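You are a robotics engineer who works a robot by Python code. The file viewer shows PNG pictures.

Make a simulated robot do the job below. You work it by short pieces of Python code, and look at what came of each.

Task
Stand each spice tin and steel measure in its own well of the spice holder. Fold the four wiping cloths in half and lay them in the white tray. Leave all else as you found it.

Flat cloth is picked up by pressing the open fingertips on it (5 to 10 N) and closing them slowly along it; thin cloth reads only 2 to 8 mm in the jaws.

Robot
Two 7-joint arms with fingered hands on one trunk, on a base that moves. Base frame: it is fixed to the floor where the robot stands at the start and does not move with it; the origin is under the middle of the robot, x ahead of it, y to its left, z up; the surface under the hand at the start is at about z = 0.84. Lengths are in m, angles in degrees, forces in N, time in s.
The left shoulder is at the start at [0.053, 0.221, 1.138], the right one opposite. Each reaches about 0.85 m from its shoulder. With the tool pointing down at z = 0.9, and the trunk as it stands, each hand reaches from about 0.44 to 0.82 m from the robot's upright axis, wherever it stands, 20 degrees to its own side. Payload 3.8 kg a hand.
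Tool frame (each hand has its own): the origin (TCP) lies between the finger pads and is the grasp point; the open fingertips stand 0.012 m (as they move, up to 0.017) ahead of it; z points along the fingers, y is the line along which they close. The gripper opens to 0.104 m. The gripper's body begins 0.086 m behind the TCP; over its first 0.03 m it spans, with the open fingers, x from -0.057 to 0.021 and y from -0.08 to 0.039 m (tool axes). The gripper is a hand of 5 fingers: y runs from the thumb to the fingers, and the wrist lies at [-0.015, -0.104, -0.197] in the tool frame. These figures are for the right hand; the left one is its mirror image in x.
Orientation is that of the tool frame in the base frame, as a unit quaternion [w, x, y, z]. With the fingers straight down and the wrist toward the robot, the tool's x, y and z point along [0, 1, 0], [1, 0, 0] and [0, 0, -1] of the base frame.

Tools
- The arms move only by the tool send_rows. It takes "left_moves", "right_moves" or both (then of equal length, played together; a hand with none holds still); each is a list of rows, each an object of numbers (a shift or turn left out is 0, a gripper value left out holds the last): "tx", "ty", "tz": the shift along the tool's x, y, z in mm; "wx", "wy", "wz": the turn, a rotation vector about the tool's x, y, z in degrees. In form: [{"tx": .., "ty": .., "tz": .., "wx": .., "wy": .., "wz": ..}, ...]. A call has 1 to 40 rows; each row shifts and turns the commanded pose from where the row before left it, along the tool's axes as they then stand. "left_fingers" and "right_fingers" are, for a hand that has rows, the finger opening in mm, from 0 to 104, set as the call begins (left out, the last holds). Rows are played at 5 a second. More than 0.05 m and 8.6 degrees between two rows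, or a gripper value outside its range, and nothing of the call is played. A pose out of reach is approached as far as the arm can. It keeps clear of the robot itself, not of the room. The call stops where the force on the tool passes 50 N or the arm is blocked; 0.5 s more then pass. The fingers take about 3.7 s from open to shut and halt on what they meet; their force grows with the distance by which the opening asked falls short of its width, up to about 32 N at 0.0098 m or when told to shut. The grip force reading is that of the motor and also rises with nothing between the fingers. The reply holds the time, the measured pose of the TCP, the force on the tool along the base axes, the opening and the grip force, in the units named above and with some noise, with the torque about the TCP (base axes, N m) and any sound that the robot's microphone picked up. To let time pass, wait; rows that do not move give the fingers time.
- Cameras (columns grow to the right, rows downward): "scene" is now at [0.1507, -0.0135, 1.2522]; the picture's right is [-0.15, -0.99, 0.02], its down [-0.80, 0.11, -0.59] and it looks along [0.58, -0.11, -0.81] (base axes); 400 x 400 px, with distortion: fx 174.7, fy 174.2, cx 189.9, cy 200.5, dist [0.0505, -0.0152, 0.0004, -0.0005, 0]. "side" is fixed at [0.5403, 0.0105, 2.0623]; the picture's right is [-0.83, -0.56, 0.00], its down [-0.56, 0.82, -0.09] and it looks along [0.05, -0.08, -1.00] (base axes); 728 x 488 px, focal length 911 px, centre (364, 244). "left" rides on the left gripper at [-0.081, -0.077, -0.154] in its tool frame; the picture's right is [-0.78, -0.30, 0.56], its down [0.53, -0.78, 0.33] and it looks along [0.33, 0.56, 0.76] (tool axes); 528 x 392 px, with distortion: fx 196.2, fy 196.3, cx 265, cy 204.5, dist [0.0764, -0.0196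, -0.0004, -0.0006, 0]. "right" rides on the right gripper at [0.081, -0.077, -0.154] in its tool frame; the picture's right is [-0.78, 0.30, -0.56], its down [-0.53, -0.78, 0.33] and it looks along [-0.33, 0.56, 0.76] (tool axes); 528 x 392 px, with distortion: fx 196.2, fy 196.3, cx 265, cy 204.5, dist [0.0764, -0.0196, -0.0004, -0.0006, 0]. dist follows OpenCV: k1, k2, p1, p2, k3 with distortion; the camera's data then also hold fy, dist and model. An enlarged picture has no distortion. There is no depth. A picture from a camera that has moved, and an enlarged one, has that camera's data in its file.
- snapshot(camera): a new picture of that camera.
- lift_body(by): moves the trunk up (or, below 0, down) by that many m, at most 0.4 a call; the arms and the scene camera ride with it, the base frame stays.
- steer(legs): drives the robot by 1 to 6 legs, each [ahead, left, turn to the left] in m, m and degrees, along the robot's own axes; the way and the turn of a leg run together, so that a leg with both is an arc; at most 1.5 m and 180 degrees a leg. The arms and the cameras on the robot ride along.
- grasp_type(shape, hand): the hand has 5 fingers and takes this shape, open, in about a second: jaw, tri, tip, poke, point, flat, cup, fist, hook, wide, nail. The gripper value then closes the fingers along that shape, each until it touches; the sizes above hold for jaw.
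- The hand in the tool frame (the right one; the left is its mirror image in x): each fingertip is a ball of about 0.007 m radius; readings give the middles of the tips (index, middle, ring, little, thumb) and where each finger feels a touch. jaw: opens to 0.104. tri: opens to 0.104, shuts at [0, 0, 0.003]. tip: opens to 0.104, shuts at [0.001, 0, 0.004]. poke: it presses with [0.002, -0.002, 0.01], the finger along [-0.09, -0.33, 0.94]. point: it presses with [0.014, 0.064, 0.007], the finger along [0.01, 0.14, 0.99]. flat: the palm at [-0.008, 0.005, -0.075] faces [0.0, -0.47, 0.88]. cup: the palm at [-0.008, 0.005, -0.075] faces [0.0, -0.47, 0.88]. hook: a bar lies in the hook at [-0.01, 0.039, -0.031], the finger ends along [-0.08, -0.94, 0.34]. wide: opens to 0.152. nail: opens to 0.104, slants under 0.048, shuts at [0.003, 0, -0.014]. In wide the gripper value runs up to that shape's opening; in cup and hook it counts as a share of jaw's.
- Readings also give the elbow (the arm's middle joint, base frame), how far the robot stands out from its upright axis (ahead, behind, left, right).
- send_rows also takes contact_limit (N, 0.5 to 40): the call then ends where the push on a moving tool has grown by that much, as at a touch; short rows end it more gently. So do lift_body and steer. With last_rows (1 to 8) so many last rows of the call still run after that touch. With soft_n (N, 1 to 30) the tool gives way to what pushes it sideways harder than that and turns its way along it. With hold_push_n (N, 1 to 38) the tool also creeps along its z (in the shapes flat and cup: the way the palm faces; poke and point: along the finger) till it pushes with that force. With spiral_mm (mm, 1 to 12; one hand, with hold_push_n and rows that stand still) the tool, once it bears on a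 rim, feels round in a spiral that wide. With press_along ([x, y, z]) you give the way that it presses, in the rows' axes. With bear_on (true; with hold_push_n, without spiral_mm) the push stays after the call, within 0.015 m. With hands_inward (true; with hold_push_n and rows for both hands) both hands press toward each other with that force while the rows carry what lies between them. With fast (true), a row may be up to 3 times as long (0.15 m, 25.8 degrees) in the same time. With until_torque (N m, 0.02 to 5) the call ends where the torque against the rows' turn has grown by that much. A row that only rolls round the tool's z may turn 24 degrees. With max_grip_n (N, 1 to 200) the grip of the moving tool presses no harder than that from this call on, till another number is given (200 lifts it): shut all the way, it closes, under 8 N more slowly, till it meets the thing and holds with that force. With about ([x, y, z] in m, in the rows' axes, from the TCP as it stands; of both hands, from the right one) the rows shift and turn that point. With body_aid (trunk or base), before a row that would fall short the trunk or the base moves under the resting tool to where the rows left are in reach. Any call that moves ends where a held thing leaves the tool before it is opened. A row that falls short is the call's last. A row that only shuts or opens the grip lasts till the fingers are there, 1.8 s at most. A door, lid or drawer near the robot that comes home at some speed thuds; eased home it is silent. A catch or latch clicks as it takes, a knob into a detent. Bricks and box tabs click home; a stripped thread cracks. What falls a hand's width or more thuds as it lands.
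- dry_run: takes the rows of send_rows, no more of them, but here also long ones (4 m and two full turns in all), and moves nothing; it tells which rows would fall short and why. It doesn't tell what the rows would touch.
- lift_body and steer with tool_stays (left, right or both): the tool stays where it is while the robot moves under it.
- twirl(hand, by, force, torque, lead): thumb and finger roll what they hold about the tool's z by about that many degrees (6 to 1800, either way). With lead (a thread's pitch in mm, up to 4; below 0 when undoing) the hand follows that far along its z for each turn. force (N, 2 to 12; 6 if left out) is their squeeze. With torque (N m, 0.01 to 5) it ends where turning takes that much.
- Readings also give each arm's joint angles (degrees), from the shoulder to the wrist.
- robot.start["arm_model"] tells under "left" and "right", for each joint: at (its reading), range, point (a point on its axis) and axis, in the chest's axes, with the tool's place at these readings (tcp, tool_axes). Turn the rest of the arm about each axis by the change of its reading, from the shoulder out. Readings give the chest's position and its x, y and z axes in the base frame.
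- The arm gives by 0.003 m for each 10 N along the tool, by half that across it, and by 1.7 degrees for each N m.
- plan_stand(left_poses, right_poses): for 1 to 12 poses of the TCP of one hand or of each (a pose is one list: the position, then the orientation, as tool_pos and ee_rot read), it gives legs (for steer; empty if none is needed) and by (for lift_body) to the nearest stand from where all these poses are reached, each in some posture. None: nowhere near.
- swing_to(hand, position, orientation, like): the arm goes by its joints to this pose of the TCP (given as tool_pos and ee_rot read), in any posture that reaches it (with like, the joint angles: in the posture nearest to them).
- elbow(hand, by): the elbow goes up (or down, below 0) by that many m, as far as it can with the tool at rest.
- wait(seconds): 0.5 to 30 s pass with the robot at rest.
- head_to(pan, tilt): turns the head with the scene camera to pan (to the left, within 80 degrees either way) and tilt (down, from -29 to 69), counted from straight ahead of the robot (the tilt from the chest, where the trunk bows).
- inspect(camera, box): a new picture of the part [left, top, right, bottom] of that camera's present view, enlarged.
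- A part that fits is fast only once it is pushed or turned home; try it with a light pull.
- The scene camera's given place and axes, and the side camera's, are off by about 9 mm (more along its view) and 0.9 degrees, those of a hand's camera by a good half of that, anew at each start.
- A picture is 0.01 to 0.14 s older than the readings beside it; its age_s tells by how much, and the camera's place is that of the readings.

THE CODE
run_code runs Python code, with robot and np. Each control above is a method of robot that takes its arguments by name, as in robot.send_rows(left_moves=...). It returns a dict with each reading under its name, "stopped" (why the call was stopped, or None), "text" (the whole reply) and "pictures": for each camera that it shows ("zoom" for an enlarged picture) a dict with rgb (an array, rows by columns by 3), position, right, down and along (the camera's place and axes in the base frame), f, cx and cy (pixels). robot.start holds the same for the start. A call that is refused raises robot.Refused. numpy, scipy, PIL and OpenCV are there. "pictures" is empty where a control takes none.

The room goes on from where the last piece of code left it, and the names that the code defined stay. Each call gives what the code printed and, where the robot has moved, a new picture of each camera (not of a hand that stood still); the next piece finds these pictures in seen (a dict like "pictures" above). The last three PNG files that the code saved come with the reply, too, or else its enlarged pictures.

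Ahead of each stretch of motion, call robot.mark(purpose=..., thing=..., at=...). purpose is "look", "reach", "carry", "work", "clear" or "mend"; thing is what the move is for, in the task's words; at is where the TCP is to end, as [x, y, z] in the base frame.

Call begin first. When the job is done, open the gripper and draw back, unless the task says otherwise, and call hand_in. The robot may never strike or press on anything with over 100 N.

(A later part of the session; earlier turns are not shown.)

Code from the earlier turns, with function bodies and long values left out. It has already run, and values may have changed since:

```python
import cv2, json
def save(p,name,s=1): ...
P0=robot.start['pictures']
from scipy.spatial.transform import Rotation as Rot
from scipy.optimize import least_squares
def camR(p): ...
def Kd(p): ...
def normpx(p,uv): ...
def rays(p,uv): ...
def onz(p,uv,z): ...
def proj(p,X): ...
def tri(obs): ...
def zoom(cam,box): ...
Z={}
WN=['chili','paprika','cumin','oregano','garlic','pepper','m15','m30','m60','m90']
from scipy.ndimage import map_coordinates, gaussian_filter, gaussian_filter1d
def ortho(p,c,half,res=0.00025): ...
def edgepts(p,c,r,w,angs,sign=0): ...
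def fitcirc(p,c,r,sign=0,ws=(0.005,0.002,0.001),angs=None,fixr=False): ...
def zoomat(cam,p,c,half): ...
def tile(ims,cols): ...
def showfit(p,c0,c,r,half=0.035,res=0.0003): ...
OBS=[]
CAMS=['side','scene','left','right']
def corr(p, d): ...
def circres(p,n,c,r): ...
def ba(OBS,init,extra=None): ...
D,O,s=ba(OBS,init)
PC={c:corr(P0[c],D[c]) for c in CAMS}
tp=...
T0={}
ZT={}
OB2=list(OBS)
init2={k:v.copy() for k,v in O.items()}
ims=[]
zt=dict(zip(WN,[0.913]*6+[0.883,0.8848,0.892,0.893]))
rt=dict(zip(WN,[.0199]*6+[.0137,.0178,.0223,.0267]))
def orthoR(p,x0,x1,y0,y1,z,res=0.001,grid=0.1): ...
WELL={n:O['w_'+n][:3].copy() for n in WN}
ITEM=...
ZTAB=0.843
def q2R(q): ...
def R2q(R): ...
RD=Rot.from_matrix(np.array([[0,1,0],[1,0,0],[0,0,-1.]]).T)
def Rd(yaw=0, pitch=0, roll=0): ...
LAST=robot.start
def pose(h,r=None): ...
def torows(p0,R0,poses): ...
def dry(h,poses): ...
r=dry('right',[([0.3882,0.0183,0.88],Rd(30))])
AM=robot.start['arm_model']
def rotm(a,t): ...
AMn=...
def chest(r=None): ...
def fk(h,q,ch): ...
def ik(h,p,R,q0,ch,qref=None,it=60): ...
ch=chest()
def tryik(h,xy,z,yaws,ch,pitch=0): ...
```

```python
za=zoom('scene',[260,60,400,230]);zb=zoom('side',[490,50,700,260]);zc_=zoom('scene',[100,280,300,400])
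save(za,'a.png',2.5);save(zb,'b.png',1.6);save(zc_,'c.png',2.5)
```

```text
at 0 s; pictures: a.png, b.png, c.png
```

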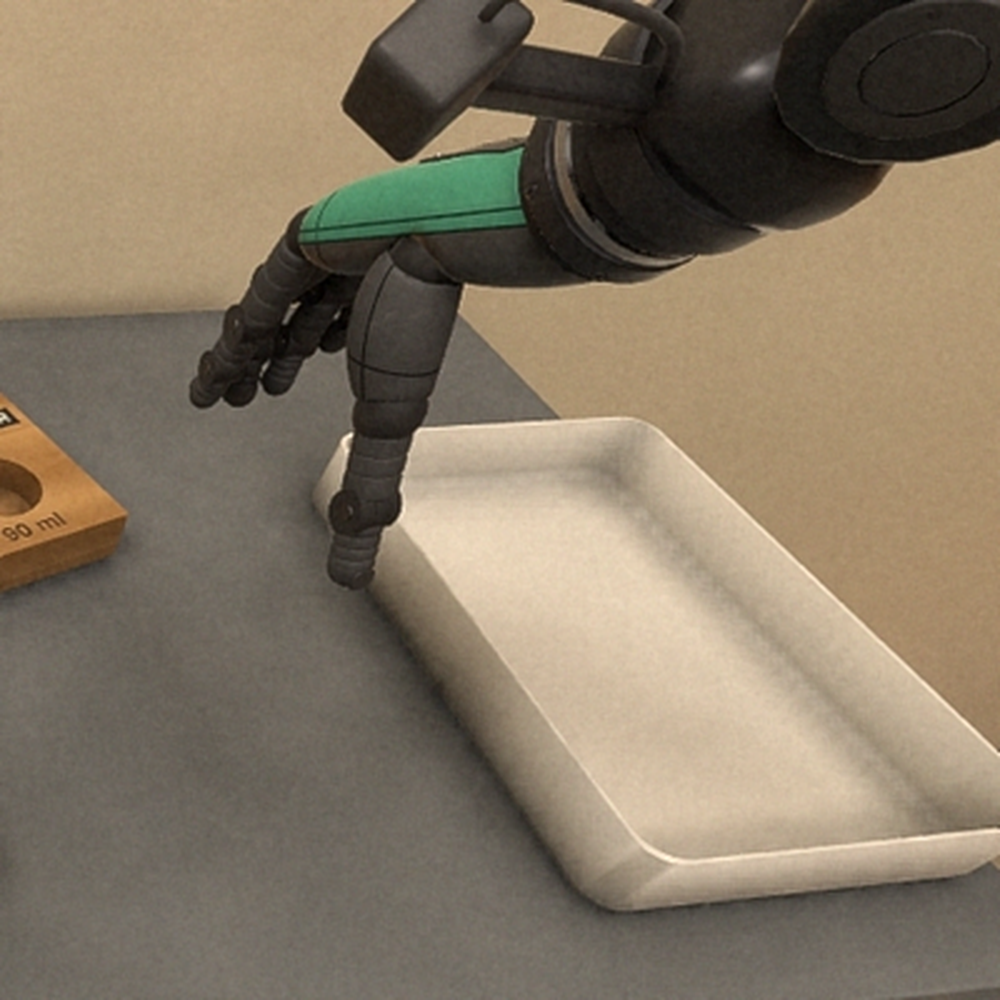

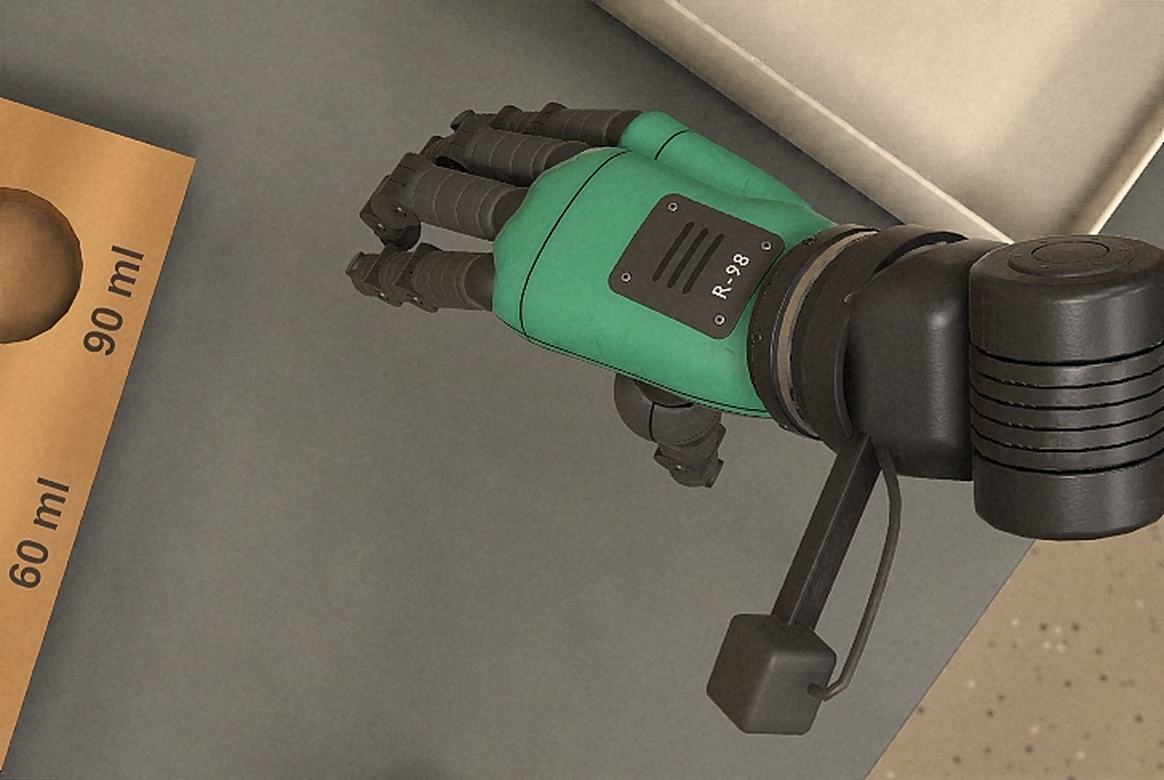

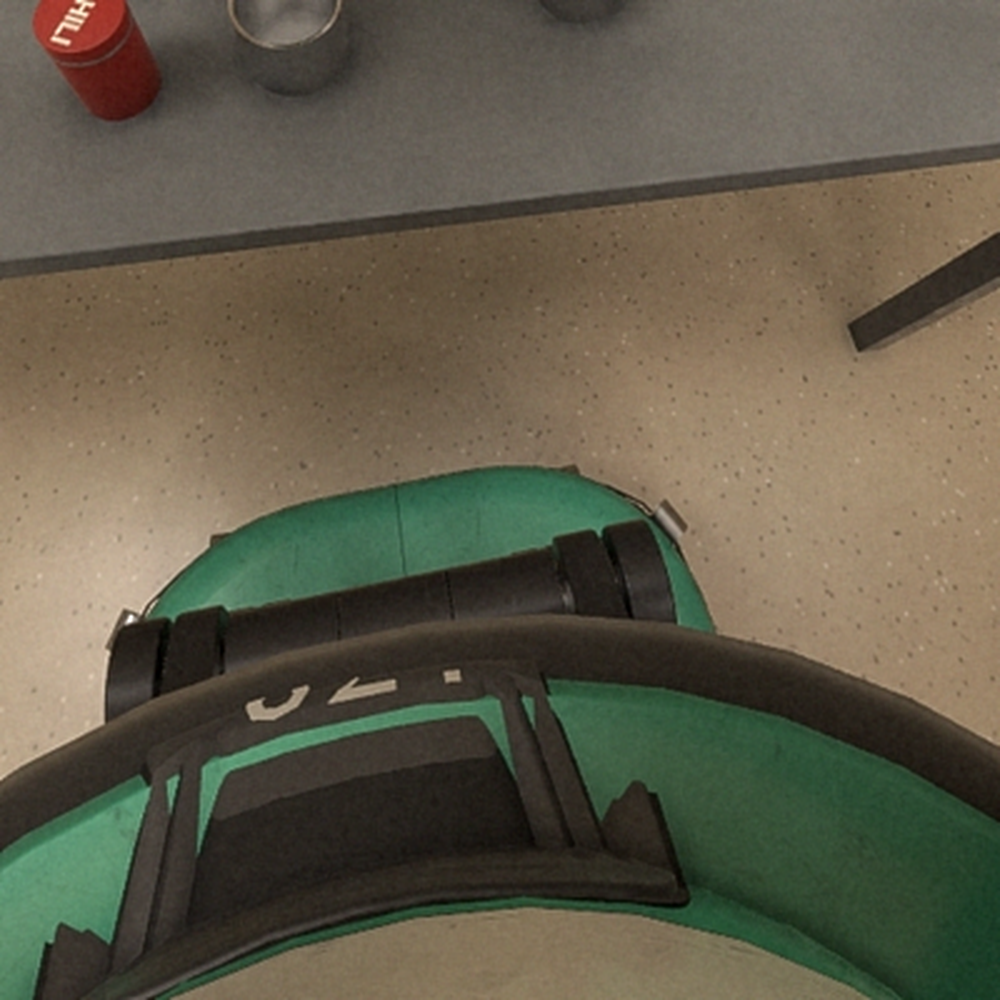

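```python
print('legs',onz(PC['scene'],np.array([813,836])/3,0),onz(PC['scene'],np.array([160,930])/3,0))
print('base front',onz(corr(zc_,D['scene']),np.array([400,483])/2.5,0.25), 'knee',tri([(corr(zc_,D['scene']),np.array([650,530])/2.5),(PC['side'],np.array([1185,775])/2)]))
robot.mark(purpose='reach',thing='steel measure 60 ml',at=[0.405,-0.136,0.88])
LAST=robot.grasp_type(shape='tri',hand='right');print(LAST['text'])
```

```text
legs [ 0.3255 -0.6234  0.    ] [0.3705 0.7301 0.    ]
base front [ 0.2362 -0.0044  0.25  ] knee (array([ 0.1713, -0.1408,  0.5525]), [np.float64(0.029444380797894024), np.float64(0.02944438079789392)])
clock: 0.9
left_tool_pos: [0.4368, 0.1211, 1.041]
left_ee_rot: [-0.003, 0.71, 0.705, -0.001]
left_force: [0.1, 0.2, -0.1]
left_ft_torque: [-0.02, 0.0, -0.01]
left_opening: 0.1037
left_gripper_force: 0.1
left_shape: jaw
left_fingertips: [[-0.0066, 0.0582, 0.003], [0.0116, 0.0585, 0.0037], [0.0287, 0.0594, 0.0001], [0.0431, 0.0565, -0.0189], [0.0005, -0.06, 0.0015]]
left_joint angles: [96.2, 53.5, -67.5, 131.6, 66.7, -96.8, 71.8]
left_elbow: [0.2489, 0.44, 1.1411]
right_tool_pos: [0.4744, -0.2927, 1.0024]
right_ee_rot: [0.002, 0.707, 0.708, 0.001]
right_force: [0.0, 0.0, 0.0]
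right_ft_torque: [0.0, 0.0, 0.0]
right_opening: 0.102
right_gripper_force: 0.1
right_shape: tri
right_fingertips: [[0.0087, 0.0581, 0.0027], [-0.0091, 0.0592, 0.0033], [-0.0255, -0.0078, -0.0527], [-0.0366, -0.0075, -0.0548], [-0.0001, -0.0595, 0.0013]]
right_joint angles: [-2.1, 108.9, 15.8, 126.6, 79.5, -55.6, 50.2]
right_elbow: [0.0998, -0.4949, 1.2328]
trunk travel left (down, up): [-0.217, 0.239]
robot x, y, heading: [-0.0016, -0.0019, -0.5]
stands out: [0.55, 0.32, 0.51, 0.57]
chest position: [0.0137, -0.0, 1.1443]
chest axes: [[0.9886, 0.0, -0.1505], [0.0, 1.0, 0.0], [0.1505, 0.0, 0.9886]]
head pan, tilt: [-8.6, 45.3]
at 1 s; pictures: scene, side
```

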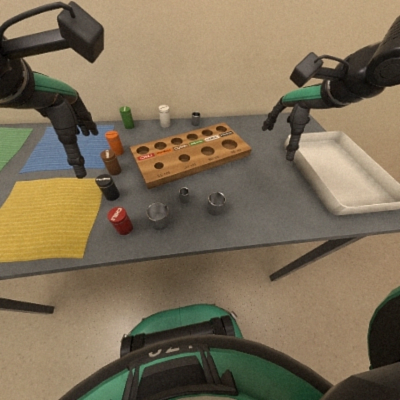

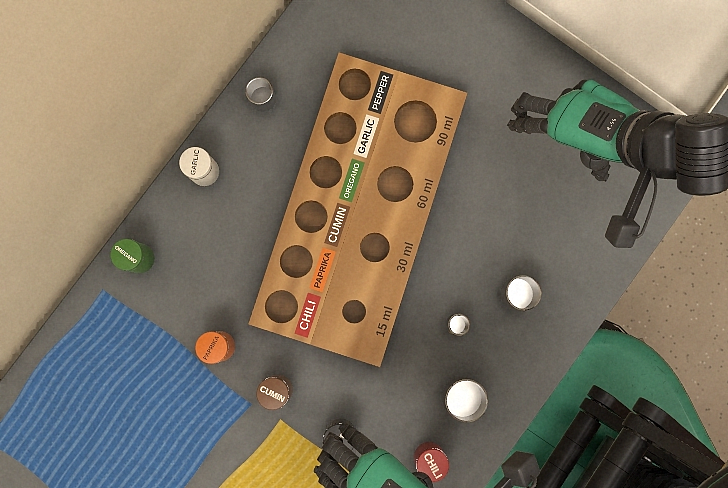

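```python
def snap(cam): return robot.snapshot(camera=cam)['pictures'][cam]
def tipsW(h,r=None):
    r=r or LAST;p,R=pose(h,r);return p+R.apply(np.array(r[h+'_fingertips']))
def drawball(p,X,rad,s,im,col=(0,255,255)):
    d=X-p['position'];d/=np.linalg.norm(d);a=np.cross(d,[0,0,1]);a/=np.linalg.norm(a);b=np.cross(d,a)
    t=np.linspace(0,2*np.pi,24,endpoint=False);uv=proj(p,X+rad*(np.cos(t)[:,None]*a+np.sin(t)[:,None]*b))
    for u in uv: cv2.circle(im,tuple(np.round((u+0.5)*s-0.5).astype(int).tolist()),1,col,-1)
def bright(a,g=0.6): return (255*(a/255.)**g).astype(np.uint8)
ims=[]
for h,cams in (('right',['scene','right','side']),('left',['scene','left','side'])):
  T=tipsW(h)
  for cam in cams:
    pc=corr(snap(cam),D[cam])
    for k in (0,4):
        z=corr(zoomat(cam,pc,T[k],0.03),D[cam]);im=bright(z['rgb']).copy()
        for j in (0,1,4): drawball(z,T[j],0.007,1,im)
        u=np.round(proj(z,T[k])).astype(int);im=np.pad(im,((150,150),(150,150),(0,0)));u=np.clip(u,0,[im.shape[1]-300,im.shape[0]-300]);ims.append(im[u[1]:u[1]+300,u[0]:u[0]+300])
save(tile(ims,6),'a.png')
```

```text
at 1 s; pictures: a.png
```

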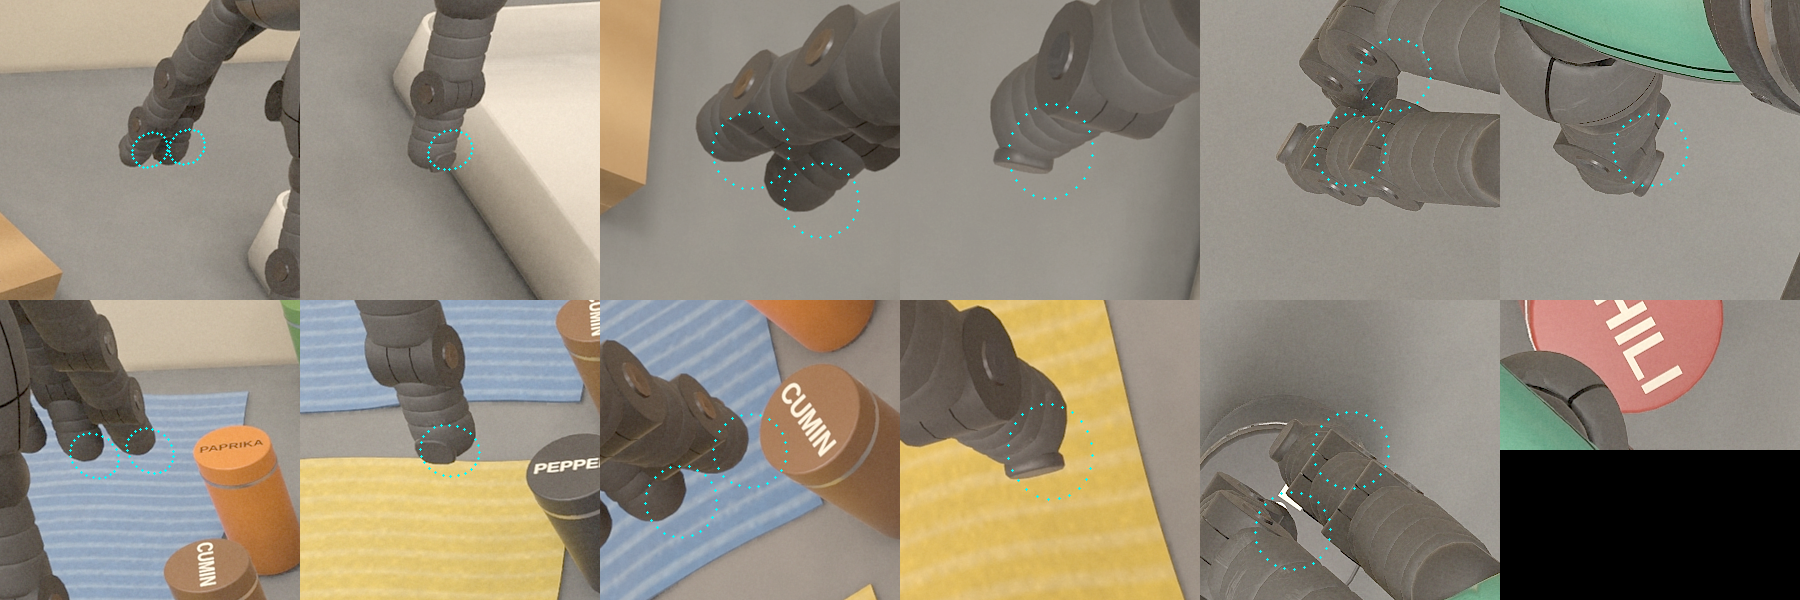

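```python
offs={'right':{'scene':[(-15,0),(-17,0)],'right':[(-20,-23),(-22,-17)],'side':[(-30,10),(-28,10)]},
      'left':{'scene':[(-11,-12),(-13,-10)],'left':[(-37,-12),(-20,-20)],'side':[(-35,10),None]}}
OFF={}
for h in offs:
    T=tipsW(h);o=[]
    for i,k in enumerate((0,4)):
        ob=[]
        for cam in offs[h]:
            if offs[h][cam][i] is None: continue
            pc=corr(snap(cam),D[cam]);z=corr(zoomat(cam,pc,T[k],0.03),D[cam])
            ob.append((z,proj(z,T[k])+offs[h][cam][i]))
        X,e=tri(ob);print(h,k,(X-T[k])*1000,np.round(np.array(e)*1000,1));o.append(X-T[k])
    OFF[h]=np.mean(o,0)
    print('cam shift',(PC[h]['position']-P0[h]['position'])*1000)
print(OFF)
```

```text
right 0 [ 3.7202  4.4522 -2.1024] [0.1 0.2 0. ]
right 4 [ 2.3832  4.1458 -1.9656] [0.4 1.2 0.8]
cam shift [-2.2338  0.6314 -4.9816]
left 0 [4.777  4.4795 2.4825] [1.2 1.  0.6]
left 4 [3.8951 3.146  0.1929] [0.8 0.8]
cam shift [ 0.8934 -1.8102  6.2589]
{'right': array([ 0.0031,  0.0043, -0.002 ]), 'left': array([0.0043, 0.0038, 0.0013])}
at 1 s; pictures: 123_zoom.png, 125_zoom.png, 127_zoom.png
```

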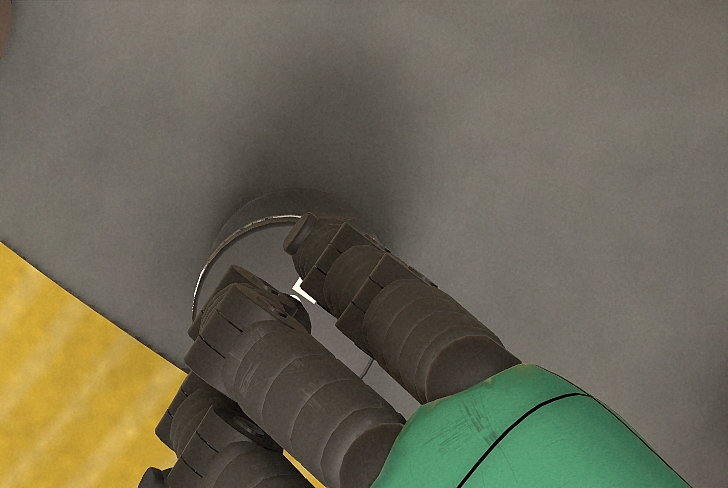

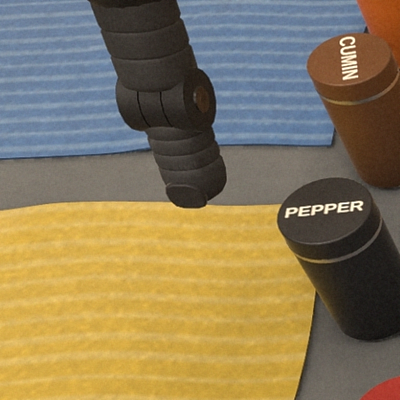

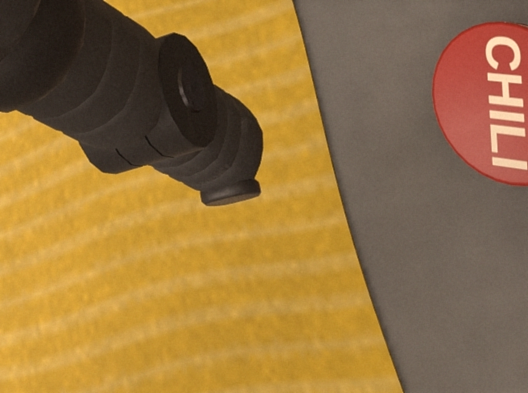

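```python
ZH=0.8727
hu=WELL['pepper']-WELL['chili'];hu[2]=0;hu/=np.linalg.norm(hu);hv=np.array([-hu[1],hu[0],0]);ho=WELL['chili'].copy();ho[2]=ZH
print(hu,hv,np.degrees(np.arctan2(hv[1],hv[0])))
def H2W(u,v): return ho+np.multiply.outer(u,hu)+np.multiply.outer(v,hv)
zs=corr(Z['side'],D['side'])
us=np.arange(-0.05,0.36,0.0003);vs=np.arange(0.045,-0.16,-0.0003);UU,VV=np.meshgrid(us,vs)
uv=proj(zs,H2W(UU.ravel(),VV.ravel())).astype(np.float32)
o=cv2.remap(zs['rgb'],uv[:,0].reshape(UU.shape),uv[:,1].reshape(UU.shape),cv2.INTER_CUBIC);save(o,'a.png')
of=o.astype(float)
from scipy.signal import find_peaks
def peaks(prof,ax):
    g=np.linalg.norm(gaussian_filter1d(prof,1.5,axis=0,order=1),axis=1);k,_=find_peaks(g,height=4);return np.round(ax[k]*1000,1)
print(peaks(of[np.argmin(abs(vs+0.0275))],us));print(peaks(of[np.argmin(abs(vs+0.06))],us))
for u in (-0.027,0.035,0.16,0.335): print(peaks(of[:,np.argmin(abs(us-u))],vs))
for n in WN: print(n,np.round([(WELL[n]-ho)@hu*1000,(WELL[n]-ho)@hv*1000],1))
```

```text
[ 0.289  -0.9573  0.    ] [0.9573 0.289  0.    ] 16.798821436471677
[-35.6 -34.4 -32.9 -27.8 -11.3   0.4   1.9  20.5  22.   25.   26.5  28.   29.5  34.3  90.1  95.8  97.6 102.1 109.3 111.1 118.3 124.  125.5 127.  130.  131.5
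 135.7 139.9 141.7 147.4 151.6 157.6 159.4 166.9 183.1 211.3 213.7 218.2 219.7 221.2 241.  242.5 244.  257.2 274.  275.5 277.  280.  281.5 282.7 284.2 285.7
 287.2 288.7 290.5 291.7 293.5 295.  296.5 297.7 299.5 300.7 302.5 304.  305.5 307.  308.5 309.7 311.5 313.  314.5 316.  317.5 319.  320.5 322.  323.5 325.
 326.5 328.  329.5 331.  332.5 334.  337.6 339.1 342.4 343.9]
[-34.4 342.7 344.2 345.4]
[  35.7   34.2  -25.2  -26.4  -29.1  -38.1  -39.6  -40.8  -42.6  -44.4  -45.9  -48.9  -50.1  -51.3 -144.9 -146.4]
[  35.4   34.2   32.7  -26.4  -44.1  -49.8  -79.8  -81.3  -83.7  -98.4 -101.1 -102.6 -129.3 -130.8 -134.4 -135.6 -137.1 -143.4 -144.9 -146.1]
[  35.7   34.2   32.7  -26.4  -36.6  -44.4  -49.8  -51.  -143.7 -144.9 -146.4]
[  35.7   34.5  -25.2  -26.7  -27.9  -42.9  -44.4  -45.9  -49.8  -51.  -143.4 -144.9 -146.1]
chili [0. 0.]
paprika [61.8 -0. ]
cumin [123.6   0. ]
oregano [185.4   0. ]
garlic [247.1  -0. ]
pepper [309.1  -0. ]
m15 [ 22.9 -91.6]
m30 [110.5 -91.6]
m60 [198.3 -91.7]
m90 [286.  -91.7]
at 1 s; pictures: a.png
```

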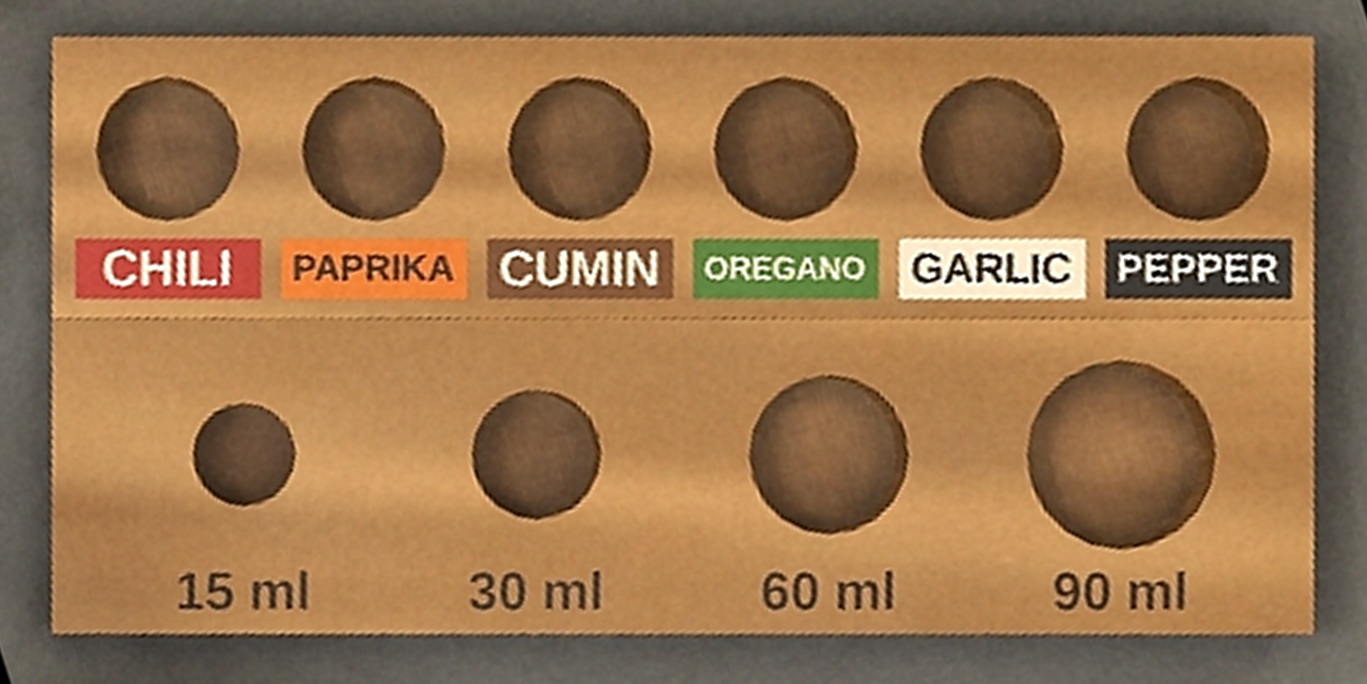

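```python
RW={n:O['w_'+n][3] for n in WN}
EX=[];EN=[]
for n in WN:
    for a in np.linspace(0,2*np.pi,48,endpoint=False):
        d=np.array([np.cos(a),np.sin(a),0]);c=WELL[n].copy();c[2]=ZH;EX.append(c+RW[n]*d);EN.append(d)
def addrect(u0,u1,v0,v1,st):
    for u in np.arange(u0+0.003,u1-0.002,st):
        EX.append(H2W(u,v0));EN.append(-hv);EX.append(H2W(u,v1));EN.append(hv)
    for v in np.arange(v0+0.003,v1-0.002,st):
        EX.append(H2W(u0,v));EN.append(-hu);EX.append(H2W(u1,v));EN.append(hu)
addrect(-0.0345,0.3436,-0.1449,0.0343,0.006)
for i in (0,2,3,4,5): addrect(i*0.0618-0.0278,i*0.0618+0.0278,-0.0444,-0.0264,0.004)
EX=np.array(EX);EN=np.array(EN)
def samp(im,uv):
    return np.stack([map_coordinates(im[...,k],[uv[...,1],uv[...,0]],order=1,mode='nearest') for k in range(3)],-1)
_im=gaussian_filter(zs['rgb'].astype(float),(1,1,0))
EC=samp(_im,proj(zs,EX+0.0015*EN))-samp(_im,proj(zs,EX-0.0015*EN));EC/=np.linalg.norm(EC,axis=1)[:,None]
def search(p,X,N,w,C=None,thr=12,sg=0.8):
    # edge search along 3D normal, +-w m ; returns offsets (m), ok
    if '_sm' not in p: p['_sm']=gaussian_filter(p['rgb'].astype(float),(sg,sg,0))
    t=np.linspace(-w-0.0006,w+0.0006,int((2*w+0.0012)/0.0001)+1)
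    Xc=(X-p['position'])@camR(p)
    a=proj(p,X);b=proj(p,X+0.001*N);uv=a[:,None,:]+(b-a)[:,None,:]*(t/0.001)[None,:,None]
    H,Wd=p['rgb'].shape[:2]
    ins=(uv[...,0].min(1)>1)&(uv[...,1].min(1)>1)&(uv[...,0].max(1)<Wd-2)&(uv[...,1].max(1)<H-2)&(Xc[:,2]>0.02)&(np.hypot(Xc[:,0],Xc[:,1])<1.8*Xc[:,2])
    v=samp(p['_sm'],np.clip(uv,0,2000));g=gaussian_filter1d(v,2.5,axis=1,order=1)*10   # per mm
    s=np.linalg.norm(g,axis=2) if C is None else np.einsum('ijk,ik->ij',g,C)
    s[:,:5]=-1;s[:,-5:]=-1;j=s.argmax(1);i=np.arange(len(X))
    ok=ins&(s[i,j]>thr)&(j>5)&(j<len(t)-6)
    return t[j],uv[i,j],ok,s[i,j]
def locate(pics,d0,sig=(0.004,0.6),ws=(0.005,0.003,0.0015,0.0008),verbose=True):
    d=np.array(d0,float);p0=pics[0]
    for z in pics: z['_sm']=gaussian_filter(z['rgb'].astype(float),(0.8,0.8,0))
    for w in ws:
        I=[];NN=[]
        for z in pics:
            t,uv,ok,s=search(corr(z,d),EX,EN,w,EC)
            if ok.any(): I.append(np.where(ok)[0]);NN.append(normpx(z,uv[ok]))
        I=np.concatenate(I);NN=np.concatenate(NN)
        def res(d):
            pc=corr(p0,d);v=np.c_[NN,np.ones(len(NN))]@camR(pc).T;o=pc['position'];Xh=o+v*((ZH-o[2])/v[:,2])[:,None]
            return ((Xh-EX[I])*EN[I]).sum(1)
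        fs=max(w/5,0.0002)
        def f(d):
            r=res(d)/fs;return np.r_[np.sign(r)*np.sqrt(np.log1p(r*r)),(d[:3]-d0[:3])/sig[0],np.degrees(d[3:]-d0[3:])/sig[1]]
        d=least_squares(f,d,x_scale=0.001).x
    r=res(d)
    if verbose: print('locate: inliers',(abs(r)<0.0003).sum(),'of',len(r),'d',np.round(d[:3]*1000,1),np.round(np.degrees(d[3:]),2))
    return d
def holderpics(cam,d,extra=True):
    s=snap(cam);pc=corr(s,d);H,Wd=s['rgb'].shape[:2];out=[]
    for u in (0.03,0.155,0.28):
        c=H2W(u,-0.055);uv=proj(pc,c);Xc=(c-pc['position'])@camR(pc)
        pts=H2W(np.array([u-.07,u+.07,u-.07,u+.07]),np.array([.04,.04,-.15,-.15]));Xc=(pts-pc['position'])@camR(pc)
        Xc[:,2]=np.maximum(Xc[:,2],0.02);n=Xc[:,:2]/Xc[:,2:];uv=np.clip(n,-1.5,1.5)*s['f']*1.05+[s['cx'],s['cy']]
        lo=np.clip(uv.min(0),0,[Wd,H]);hi=np.clip(uv.max(0),0,[Wd,H])
        if (hi-lo).min()>25: out.append(zoom(cam,[*lo,*hi]))
    return s,out
for cam in CAMS:
    s,ps=holderpics(cam,D[cam]);print(cam,len(ps),np.round(D[cam][:3]*1000,1),np.round(np.degrees(D[cam][3:]),2));locate(ps,D[cam]+np.r_[0.002,-0.002,0,0,0,0.003])
# camera in the true tool frame
EXT={}
for h in ('left','right'):
    p,R=pose(h,robot.start);p=p+OFF[h];EXT[h]=(R.inv().apply(PC[h]['position']-p),R.inv()*Rot.from_matrix(camR(PC[h])))
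def toolfromcam(h,pc):
    R=Rot.from_matrix(camR(pc))*EXT[h][1].inv();return pc['position']-R.apply(EXT[h][0]),R
from scipy.interpolate import CubicSpline
from scipy.spatial.transform import Slerp
def path(pts,R0,R1,step=0.04,astep=7,rad=0.04,rwin=(0,1),nmin=2,n=None):
    # rounded polyline with eased speed
    pts=[np.array(p,float) for p in pts];C=[pts[0]]
    for i in range(1,len(pts)-1):
        a,b,c=pts[i-1],pts[i],pts[i+1];la=np.linalg.norm(b-a);lc=np.linalg.norm(c-b)
        ra=min(rad,la*(0.9 if i==1 else 0.5));rc=min(rad,lc*(0.9 if i==len(pts)-2 else 0.5))
        A=b+(a-b)/la*ra;B=b+(c-b)/lc*rc
        for t in np.linspace(0,1,12): C.append((1-t)**2*A+2*t*(1-t)*b+t*t*B)
    C.append(pts[-1]);C=np.array(C);s=np.r_[0,np.cumsum(np.linalg.norm(np.diff(C,axis=0),axis=1))];L=s[-1]
    ang=np.degrees((R0.inv()*R1).magnitude());sl=Slerp([0,1],Rot.concatenate([R0,R1]))
    for k in ([n] if n else range(nmin,200)):
        v=np.minimum(np.minimum(np.arange(k)+0.7,k-np.arange(k)-0.4)/2.5,1);f=np.cumsum(v)/v.sum()
        g=np.clip((f-rwin[0])/(rwin[1]-rwin[0]),0,1)
        if np.diff(np.r_[0,f]).max()*L<=step and np.diff(np.r_[0,g]).max()*ang<=astep: break
    return [(np.array([np.interp(x*L,s,C[:,j]) for j in range(3)]),sl(y)) for x,y in zip(f,g)]
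CMD={h:pose(h) for h in ('left','right')}
def brief(r,hs=('left','right')):
    print('t',r['clock'],'stopped:',r['stopped'])
    for h in hs:
        print(h,r[h+'_tool_pos'],'F',r[h+'_force'],'open',r[h+'_opening'],'grip',r[h+'_gripper_force'],'q',r[h+'_joint angles'],'elb',r[h+'_elbow'])
    known=set(robot.start)
    for k in r:
        if k not in known: print('  ',k,':',r[k])
def go(left=None,right=None,lf=None,rf=None,dryrun=False,quiet=False,**kw):
    global LAST
    a={};P={'left':left,'right':right};n=max(len(x) for x in P.values() if x)
    for h in P:
        if P[h]:
            P[h]=list(P[h])+[P[h][-1]]*(n-len(P[h]));a[h+'_moves']=torows(*CMD[h],P[h])
    if dryrun:
        r=robot.dry_run(**a);t=[l for l in r['text'].split('\n') if 'fingertips' not in l];print(n,'rows;',t);return r
    if lf is not None: a['left_fingers']=lf
    if rf is not None: a['right_fingers']=rf
    r=robot.send_rows(**a,**kw);LAST=r
    for h in P:
        if P[h]:
            p,R=pose(h);e=np.linalg.norm(p-P[h][-1][0]);ea=np.degrees((R.inv()*P[h][-1][1]).magnitude())
            CMD[h]=P[h][-1] if (e<0.002 and ea<1 and not r['stopped'] and 'hold_push_n' not in kw) else (p,R)
            if e>0.002 or ea>1: print(h,'off by',np.round((p-P[h][-1][0])*1000,1),round(ea,1))
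    if not quiet: brief(r,[h for h in P if P[h]])
    return r
def sync():
    for h in CMD: CMD[h]=pose(h)
sync()
tgt=np.r_[ITEM['m60'],0.925]-OFF['right']
for yw in (20,35):
    pa=path([CMD['right'][0],tgt+[0,0,0.05],tgt],CMD['right'][1],Rd(yw));go(right=pa,dryrun=True)
    pa+=path([tgt,tgt-[0,0,0.042]],Rd(yw),Rd(yw));go(right=pa,dryrun=True)
```

```text
side 3 [-4.4  1.6  7. ] [-0.02 -0.26 -0.38]
locate: inliers 901 of 1164 d [2.6 5.3 8.4] [ 0.16 -0.61 -0.41]
scene 3 [ 0.7 -2.5 -3.5] [-0.39  0.49  0.47]
locate: inliers 1078 of 1309 d [ 0.6 -2.  -3. ] [-0.34  0.51  0.47]
left 3 [-2.4 -3.7 -4.9] [-0.04 -0.08 -0.06]
locate: inliers 1016 of 1195 d [-2.  -3.4 -4.5] [-0.   -0.1  -0.08]
right 3 [-3.9  3.1  2.3] [ 0.21  0.29 -0.02]
locate: inliers 1101 of 1220 d [-4.   3.3  2.7] [0.25 0.28 0.  ]
8 rows; ['every row is in reach']
10 rows; ['every row is in reach']
8 rows; ['every row is in reach']
10 rows; ['every row is in reach']
at 1 s; pictures: scene, side, 141_zoom.png, 142_zoom.png, 143_zoom.png
```

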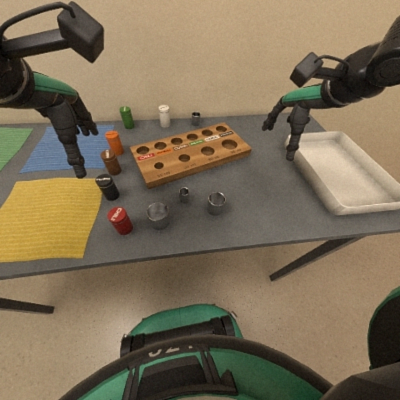

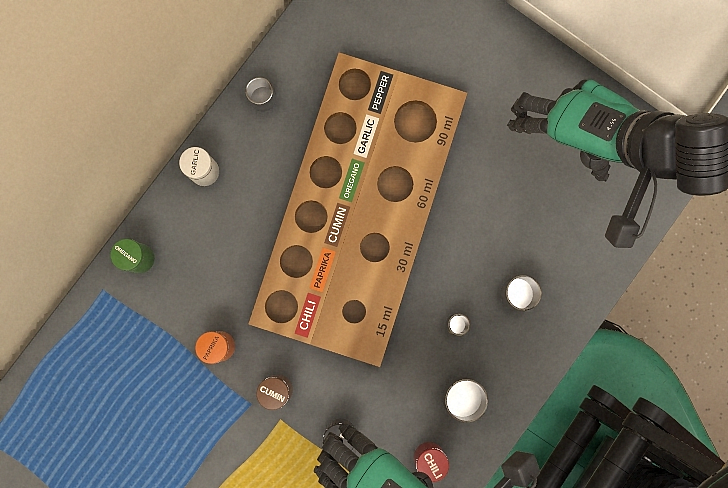

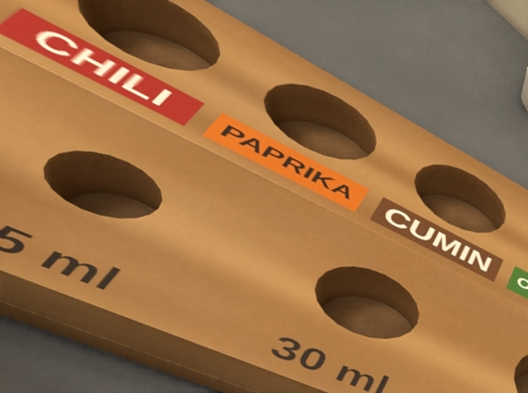

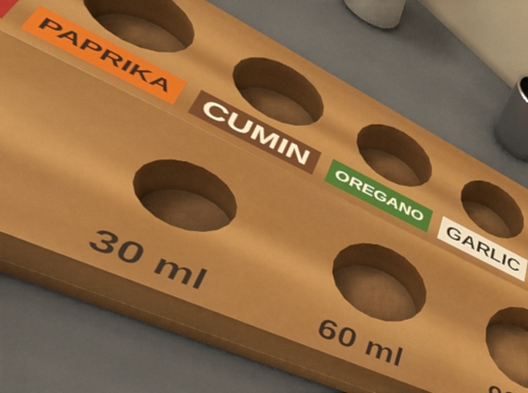

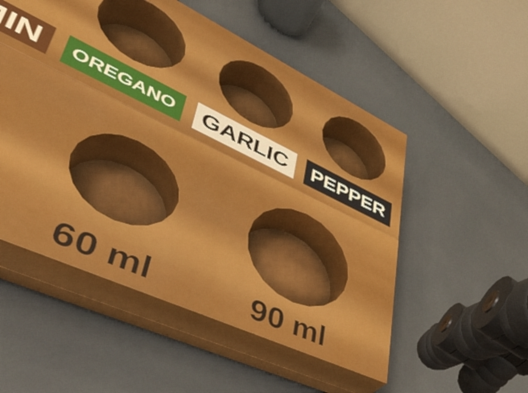

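```python
robot.mark(purpose='reach',thing='steel measure 60 ml',at=[0.402,-0.140,0.886])
tgt=np.r_[ITEM['m60'],0.915]-OFF['right']
pa=path([CMD['right'][0],tgt+[0,0,0.05],tgt],CMD['right'][1],Rd(25))
r=go(right=pa,rf=68)
def truetool(h,**k):
    s,ps=holderpics(h,D[h]);d=locate(ps,D[h],**k);pc=corr(s,d);p,R=toolfromcam(h,pc);pt,Rt=pose(h)
    print(h,'true-told mm',np.round((p-pt)*1000,1),'rot',np.round(np.degrees((R*Rt.inv()).as_rotvec()),2))
    return d,pc,p,R
d,pc,p,R=truetool('right');print(r['right_fingertips'],r['chest position'])
save(zoomat('right',pc,np.r_[ITEM['m60'],0.9],0.06),'a.png',1.5)
```

```text
t 3.1 stopped: None
right [0.4014, -0.1398, 0.917] F [-0.5, 0.2, 0.4] open 0.069 grip 0.3 q [-25.6, 125.1, 27.3, 141.5, 59.7, -38.8, 69.1] elb [0.1761, -0.4519, 1.2711]
   right joints allow a turn about the tool's z of : [100.0, -20.0]
locate: inliers 632 of 759 d [-2.1  5.3  3.3] [0.33 0.16 0.07]
right true-told mm [ 1.8  2.7 -2.7] rot [0.21 0.03 0.12]
[[0.0083, 0.0412, 0.004], [-0.0095, 0.0413, 0.0042], [-0.0251, -0.007, -0.0551], [-0.0377, -0.0079, -0.0607], [0.0, -0.0426, 0.0027]] [0.0137, 0.0001, 1.1443]
at 3 s; pictures: scene, right, side, a.png
```

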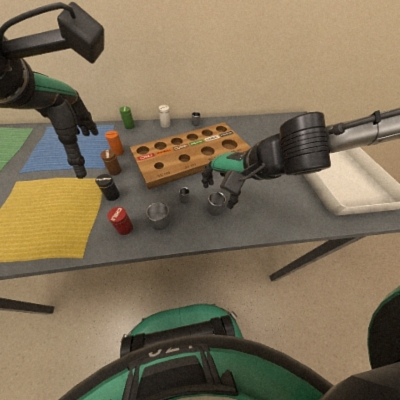

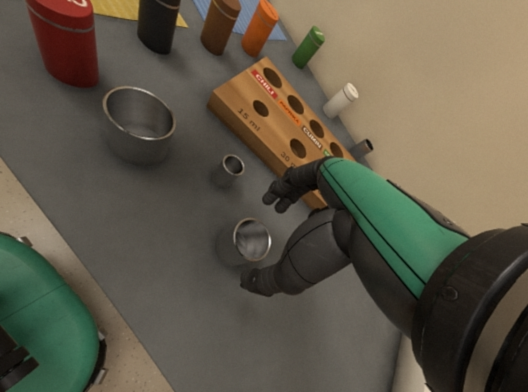

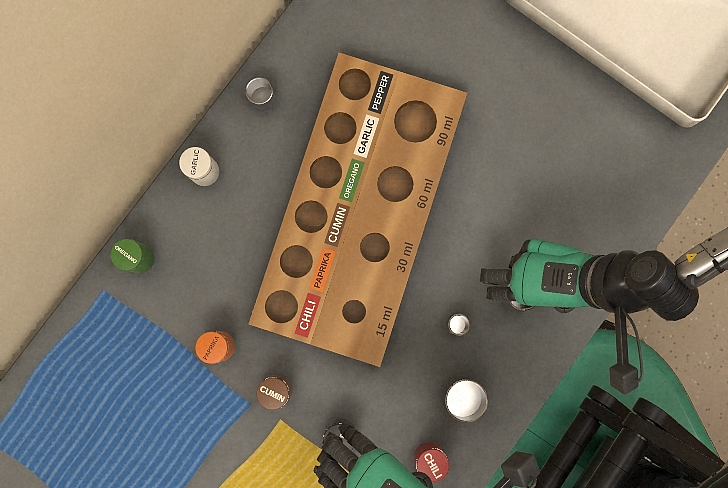

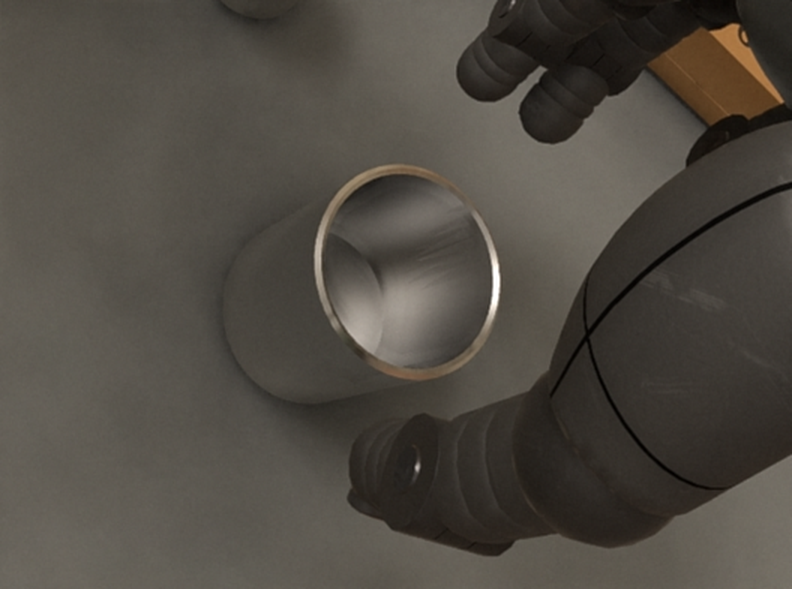

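```python
DIM={n:(0.0199,0.070) for n in WN[:6]};DIM.update(m15=(0.01385,0.040),m30=(0.0178,0.042),m60=(0.0223,0.049),m90=(0.0267,0.050))
def cylpts(p,x,r,Hh,cup):
    # x: foot centre (3), tilt (2)
    ax=np.array([x[3],x[4],1.]);ax/=np.linalg.norm(ax);b=x[:3];o=p['position']
    v=o-(b+ax*Hh/2);e1=v-(v@ax)*ax;dist=np.linalg.norm(e1);e1/=dist;e2=np.cross(ax,e1)
    al=np.arccos(min(r/dist,0.99));X=[];N=[];K=[]
    def rad(a): return np.cos(a)*e1+np.sin(a)*e2
    for a in np.linspace(0,2*np.pi,48,endpoint=False): X.append(b+ax*Hh+r*rad(a));N.append(rad(a));K.append(0)
    if cup:
        for a in np.linspace(0,2*np.pi,48,endpoint=False): X.append(b+ax*Hh+(r-0.002)*rad(a));N.append(-rad(a));K.append(3)
    for sgn in (1,-1):
        for t in np.linspace(0.04,0.96,20): X.append(b+ax*Hh*t+r*rad(sgn*al));N.append(rad(sgn*al));K.append(1)
    for a in np.linspace(-al,al,30): X.append(b+r*rad(a));N.append(rad(a));K.append(2)
    return np.array(X),np.array(N),np.array(K)
def fitcyl(pics,n,x0,sig=(0.004,0.004,0.003,0.05,0.05),ws=(0.004,0.002,0.001,0.0007),thr=5,dim=None,show=None):
    r,Hh=dim or DIM[n];cup=n[0]=='m';x=np.array(x0,float);x0=x.copy()
    for w in ws:
        M=[]
        for p in pics:
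            X,N,K=cylpts(p,x,r,Hh,cup)
            C=None
            t,uv,ok,s=search(p,X,N,w,None,thr)
            if cup:
                t2,uv2,ok2,s2=search(p,X,N,w,np.tile(-np.ones(3)/3**.5,(len(X),1)),thr)
                m=(K==3);uv[m]=uv2[m];ok[m]=ok2[m]
                m=(K==0)&ok2&(s2>15);uv[m]=uv2[m];ok[m]=True
            M.append((ok,uv))
        def res(x):
            R=[]
            for p,(ok,uv) in zip(pics,M):
                X,N,K=cylpts(p,x,r,Hh,cup);X=X[ok];N=N[ok]
                if not len(X): R.append(np.zeros(0));continue
                a=proj(p,X);ax=np.array([x[3],x[4],1.]);T=np.where((K[ok]==1)[:,None],ax,np.cross(ax,N))
                tt=proj(p,X+0.0005*T)-a;tt/=np.linalg.norm(tt,axis=1)[:,None];nn=np.c_[-tt[:,1],tt[:,0]]
                R.append(((uv[ok]-a)*nn).sum(1)*((X-p['position'])@p['along'])/p['f'])
            return R
        fs=max(w/4,0.00025)
        def f(x):
            e=np.concatenate(res(x))/fs;return np.r_[np.sign(e)*np.sqrt(np.log1p(e*e)),(x-x0)/sig]
        x=least_squares(f,x,x_scale=[.001,.001,.001,.02,.02]).x
    print(n,'foot',x[:3],'tilt deg',np.round(np.degrees(x[3:]),1),'inl',[(int((abs(e)<0.0003).sum()),len(e)) for e in res(x)])
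    if show:
        ims=[]
        for p in pics:
            s=1.5;im=cv2.resize(bright(p['rgb'],0.7),None,fx=s,fy=s,interpolation=cv2.INTER_CUBIC);X,N,K=cylpts(p,x,r,Hh,cup)
            for u in proj(p,X[K!=3]): cv2.circle(im,tuple(np.round((u+.5)*s-.5).astype(int).tolist()),1,(0,255,255),-1)
            ims.append(im)
        save(tile(ims,len(ims)),show)
    return x
def zoomcyl(cam,pc,d,n,foot,m=0.012):
    r,Hh=DIM[n];pts=np.array([np.array(foot[:3])+[(r+m)*np.cos(a),(r+m)*np.sin(a),z] for a in np.arange(0,6.28,0.5) for z in (-0.01,Hh+0.003)])
    uv=proj(pc,pts);H,Wd=pc['rgb'].shape[:2];lo=uv.min(0);hi=uv.max(0);c=(lo+hi)/2;h=np.maximum((hi-lo)/2,[Wd/12,H/12])
    return corr(zoom(cam,[*np.maximum(c-h,0),*np.minimum(c+h,[Wd,H])]),d)
sS,ps=holderpics('scene',D['scene']);dS=locate(ps,D['scene'],sig=(0.001,0.1));pS=corr(sS,dS)
f0=np.r_[ITEM['m60'],ZTAB,0,0]
x=fitcyl([zoomcyl('right',pc,d,'m60',f0),zoomcyl('scene',pS,dS,'m60',f0)],'m60',f0,show='a.png')
print(p, R.inv().apply(x[:3]-p))
```

```text
locate: inliers 1087 of 1280 d [ 0.6 -1.9 -3.1] [-0.34  0.5   0.47]
m60 foot [ 0.4048 -0.1357  0.843 ] tilt deg [-0.4  0.1] inl [(132, 148), (125, 150)]
[ 0.4032 -0.1371  0.9143] [0.0005 0.0022 0.0713]
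at 3 s; pictures: a.png
```

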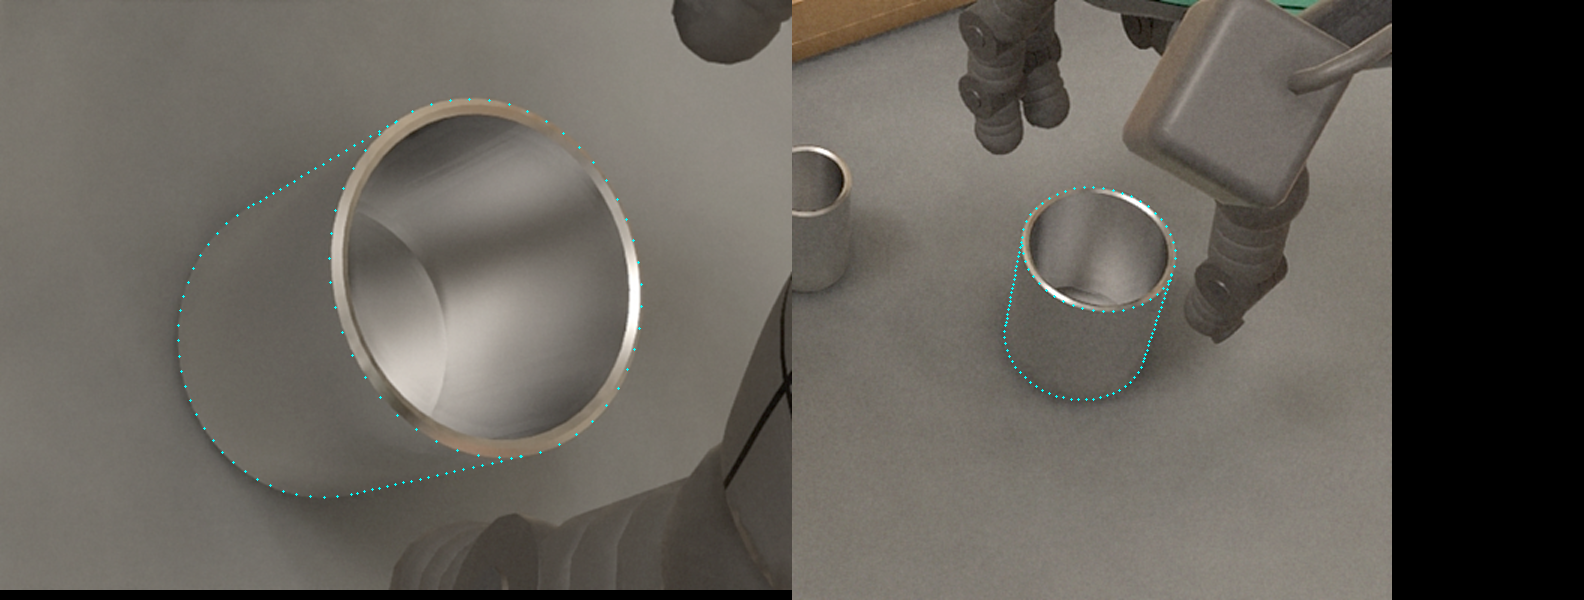

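```python
off=p-pose('right')[0]
tgt=np.r_[x[:2],0.884]-off
r=go(right=path([CMD['right'][0],tgt],CMD['right'][1],Rd(25),step=0.015))
r=go(right=[CMD['right']],rf=30,max_grip_n=12);print(r['text'])
```

```text
t 4.2 stopped: None
right [0.4026, -0.1384, 0.8866] F [-0.1, -0.1, 0.4] open 0.069 grip 0.0 q [-33.4, 125.8, 28.4, 140.3, 50.1, -38.9, 75.0] elb [0.194, -0.4502, 1.256]
   right joints allow a turn about the tool's z of : [90.0, -20.0]
t 5.7 stopped: None
right [0.4025, -0.1385, 0.8867] F [-0.2, -0.2, 0.6] open 0.0364 grip 11.4 q [-33.4, 125.7, 28.4, 140.3, 50.1, -38.9, 75.0] elb [0.194, -0.4502, 1.256]
   left_mean force : [0.05, -0.13, 0.09]
   right_mean force : [-0.19, -0.22, 0.55]
   right_touch : [[0.0079, 0.0209, 0.0045], [-0.0068, 0.0196, 0.0039], None, None, [0.0006, -0.0233, 0.0029]]
   right joints allow a turn about the tool's z of : [90.0, -20.0]
clock: 5.7
left_tool_pos: [0.4371, 0.1212, 1.0407]
left_ee_rot: [-0.003, 0.71, 0.705, -0.002]
left_force: [0.0, -0.2, 0.0]
left_mean force: [0.05, -0.13, 0.09]
left_ft_torque: [0.03, 0.01, 0.01]
left_opening: 0.1037
left_gripper_force: 0.1
left_shape: jaw
left_fingertips: [[-0.0066, 0.0582, 0.003], [0.0116, 0.0585, 0.0037], [0.0287, 0.0594, 0.0001], [0.0431, 0.0565, -0.0189], [0.0005, -0.06, 0.0015]]
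left_joint angles: [96.2, 53.5, -67.5, 131.6, 66.6, -96.7, 71.8]
left_elbow: [0.2489, 0.44, 1.1411]
right_tool_pos: [0.4025, -0.1385, 0.8867]
right_ee_rot: [0.0, 0.536, 0.844, -0.002]
right_force: [-0.2, -0.2, 0.6]
right_mean force: [-0.19, -0.22, 0.55]
right_ft_torque: [0.0, 0.01, 0.0]
right_opening: 0.0364
right_gripper_force: 11.4
right_shape: tri
right_fingertips: [[0.0082, 0.0238, 0.0037], [-0.0092, 0.024, 0.0033], [-0.0253, -0.0071, -0.059], [-0.0364, -0.0073, -0.0659], [0.0001, -0.0296, 0.0031]]
right_touch: [[0.0079, 0.0209, 0.0045], [-0.0068, 0.0196, 0.0039], -, -, [0.0006, -0.0233, 0.0029]]
right_joint angles: [-33.4, 125.7, 28.4, 140.3, 50.1, -38.9, 75.0]
right_elbow: [0.194, -0.4502, 1.256]
right joints allow a turn about the tool's z of: [90.0, -20.0]
trunk travel left (down, up): [-0.217, 0.239]
robot x, y, heading: [-0.0016, -0.0019, -0.5]
stands out: [0.52, 0.32, 0.51, 0.52]
chest position: [0.0138, -0.0, 1.1443]
chest axes: [[0.9886, 0.0, -0.1505], [0.0, 1.0, 0.0], [0.1505, 0.0, 0.9886]]
head pan, tilt: [-8.6, 45.3]
at 6 s; pictures: scene, right, side
```

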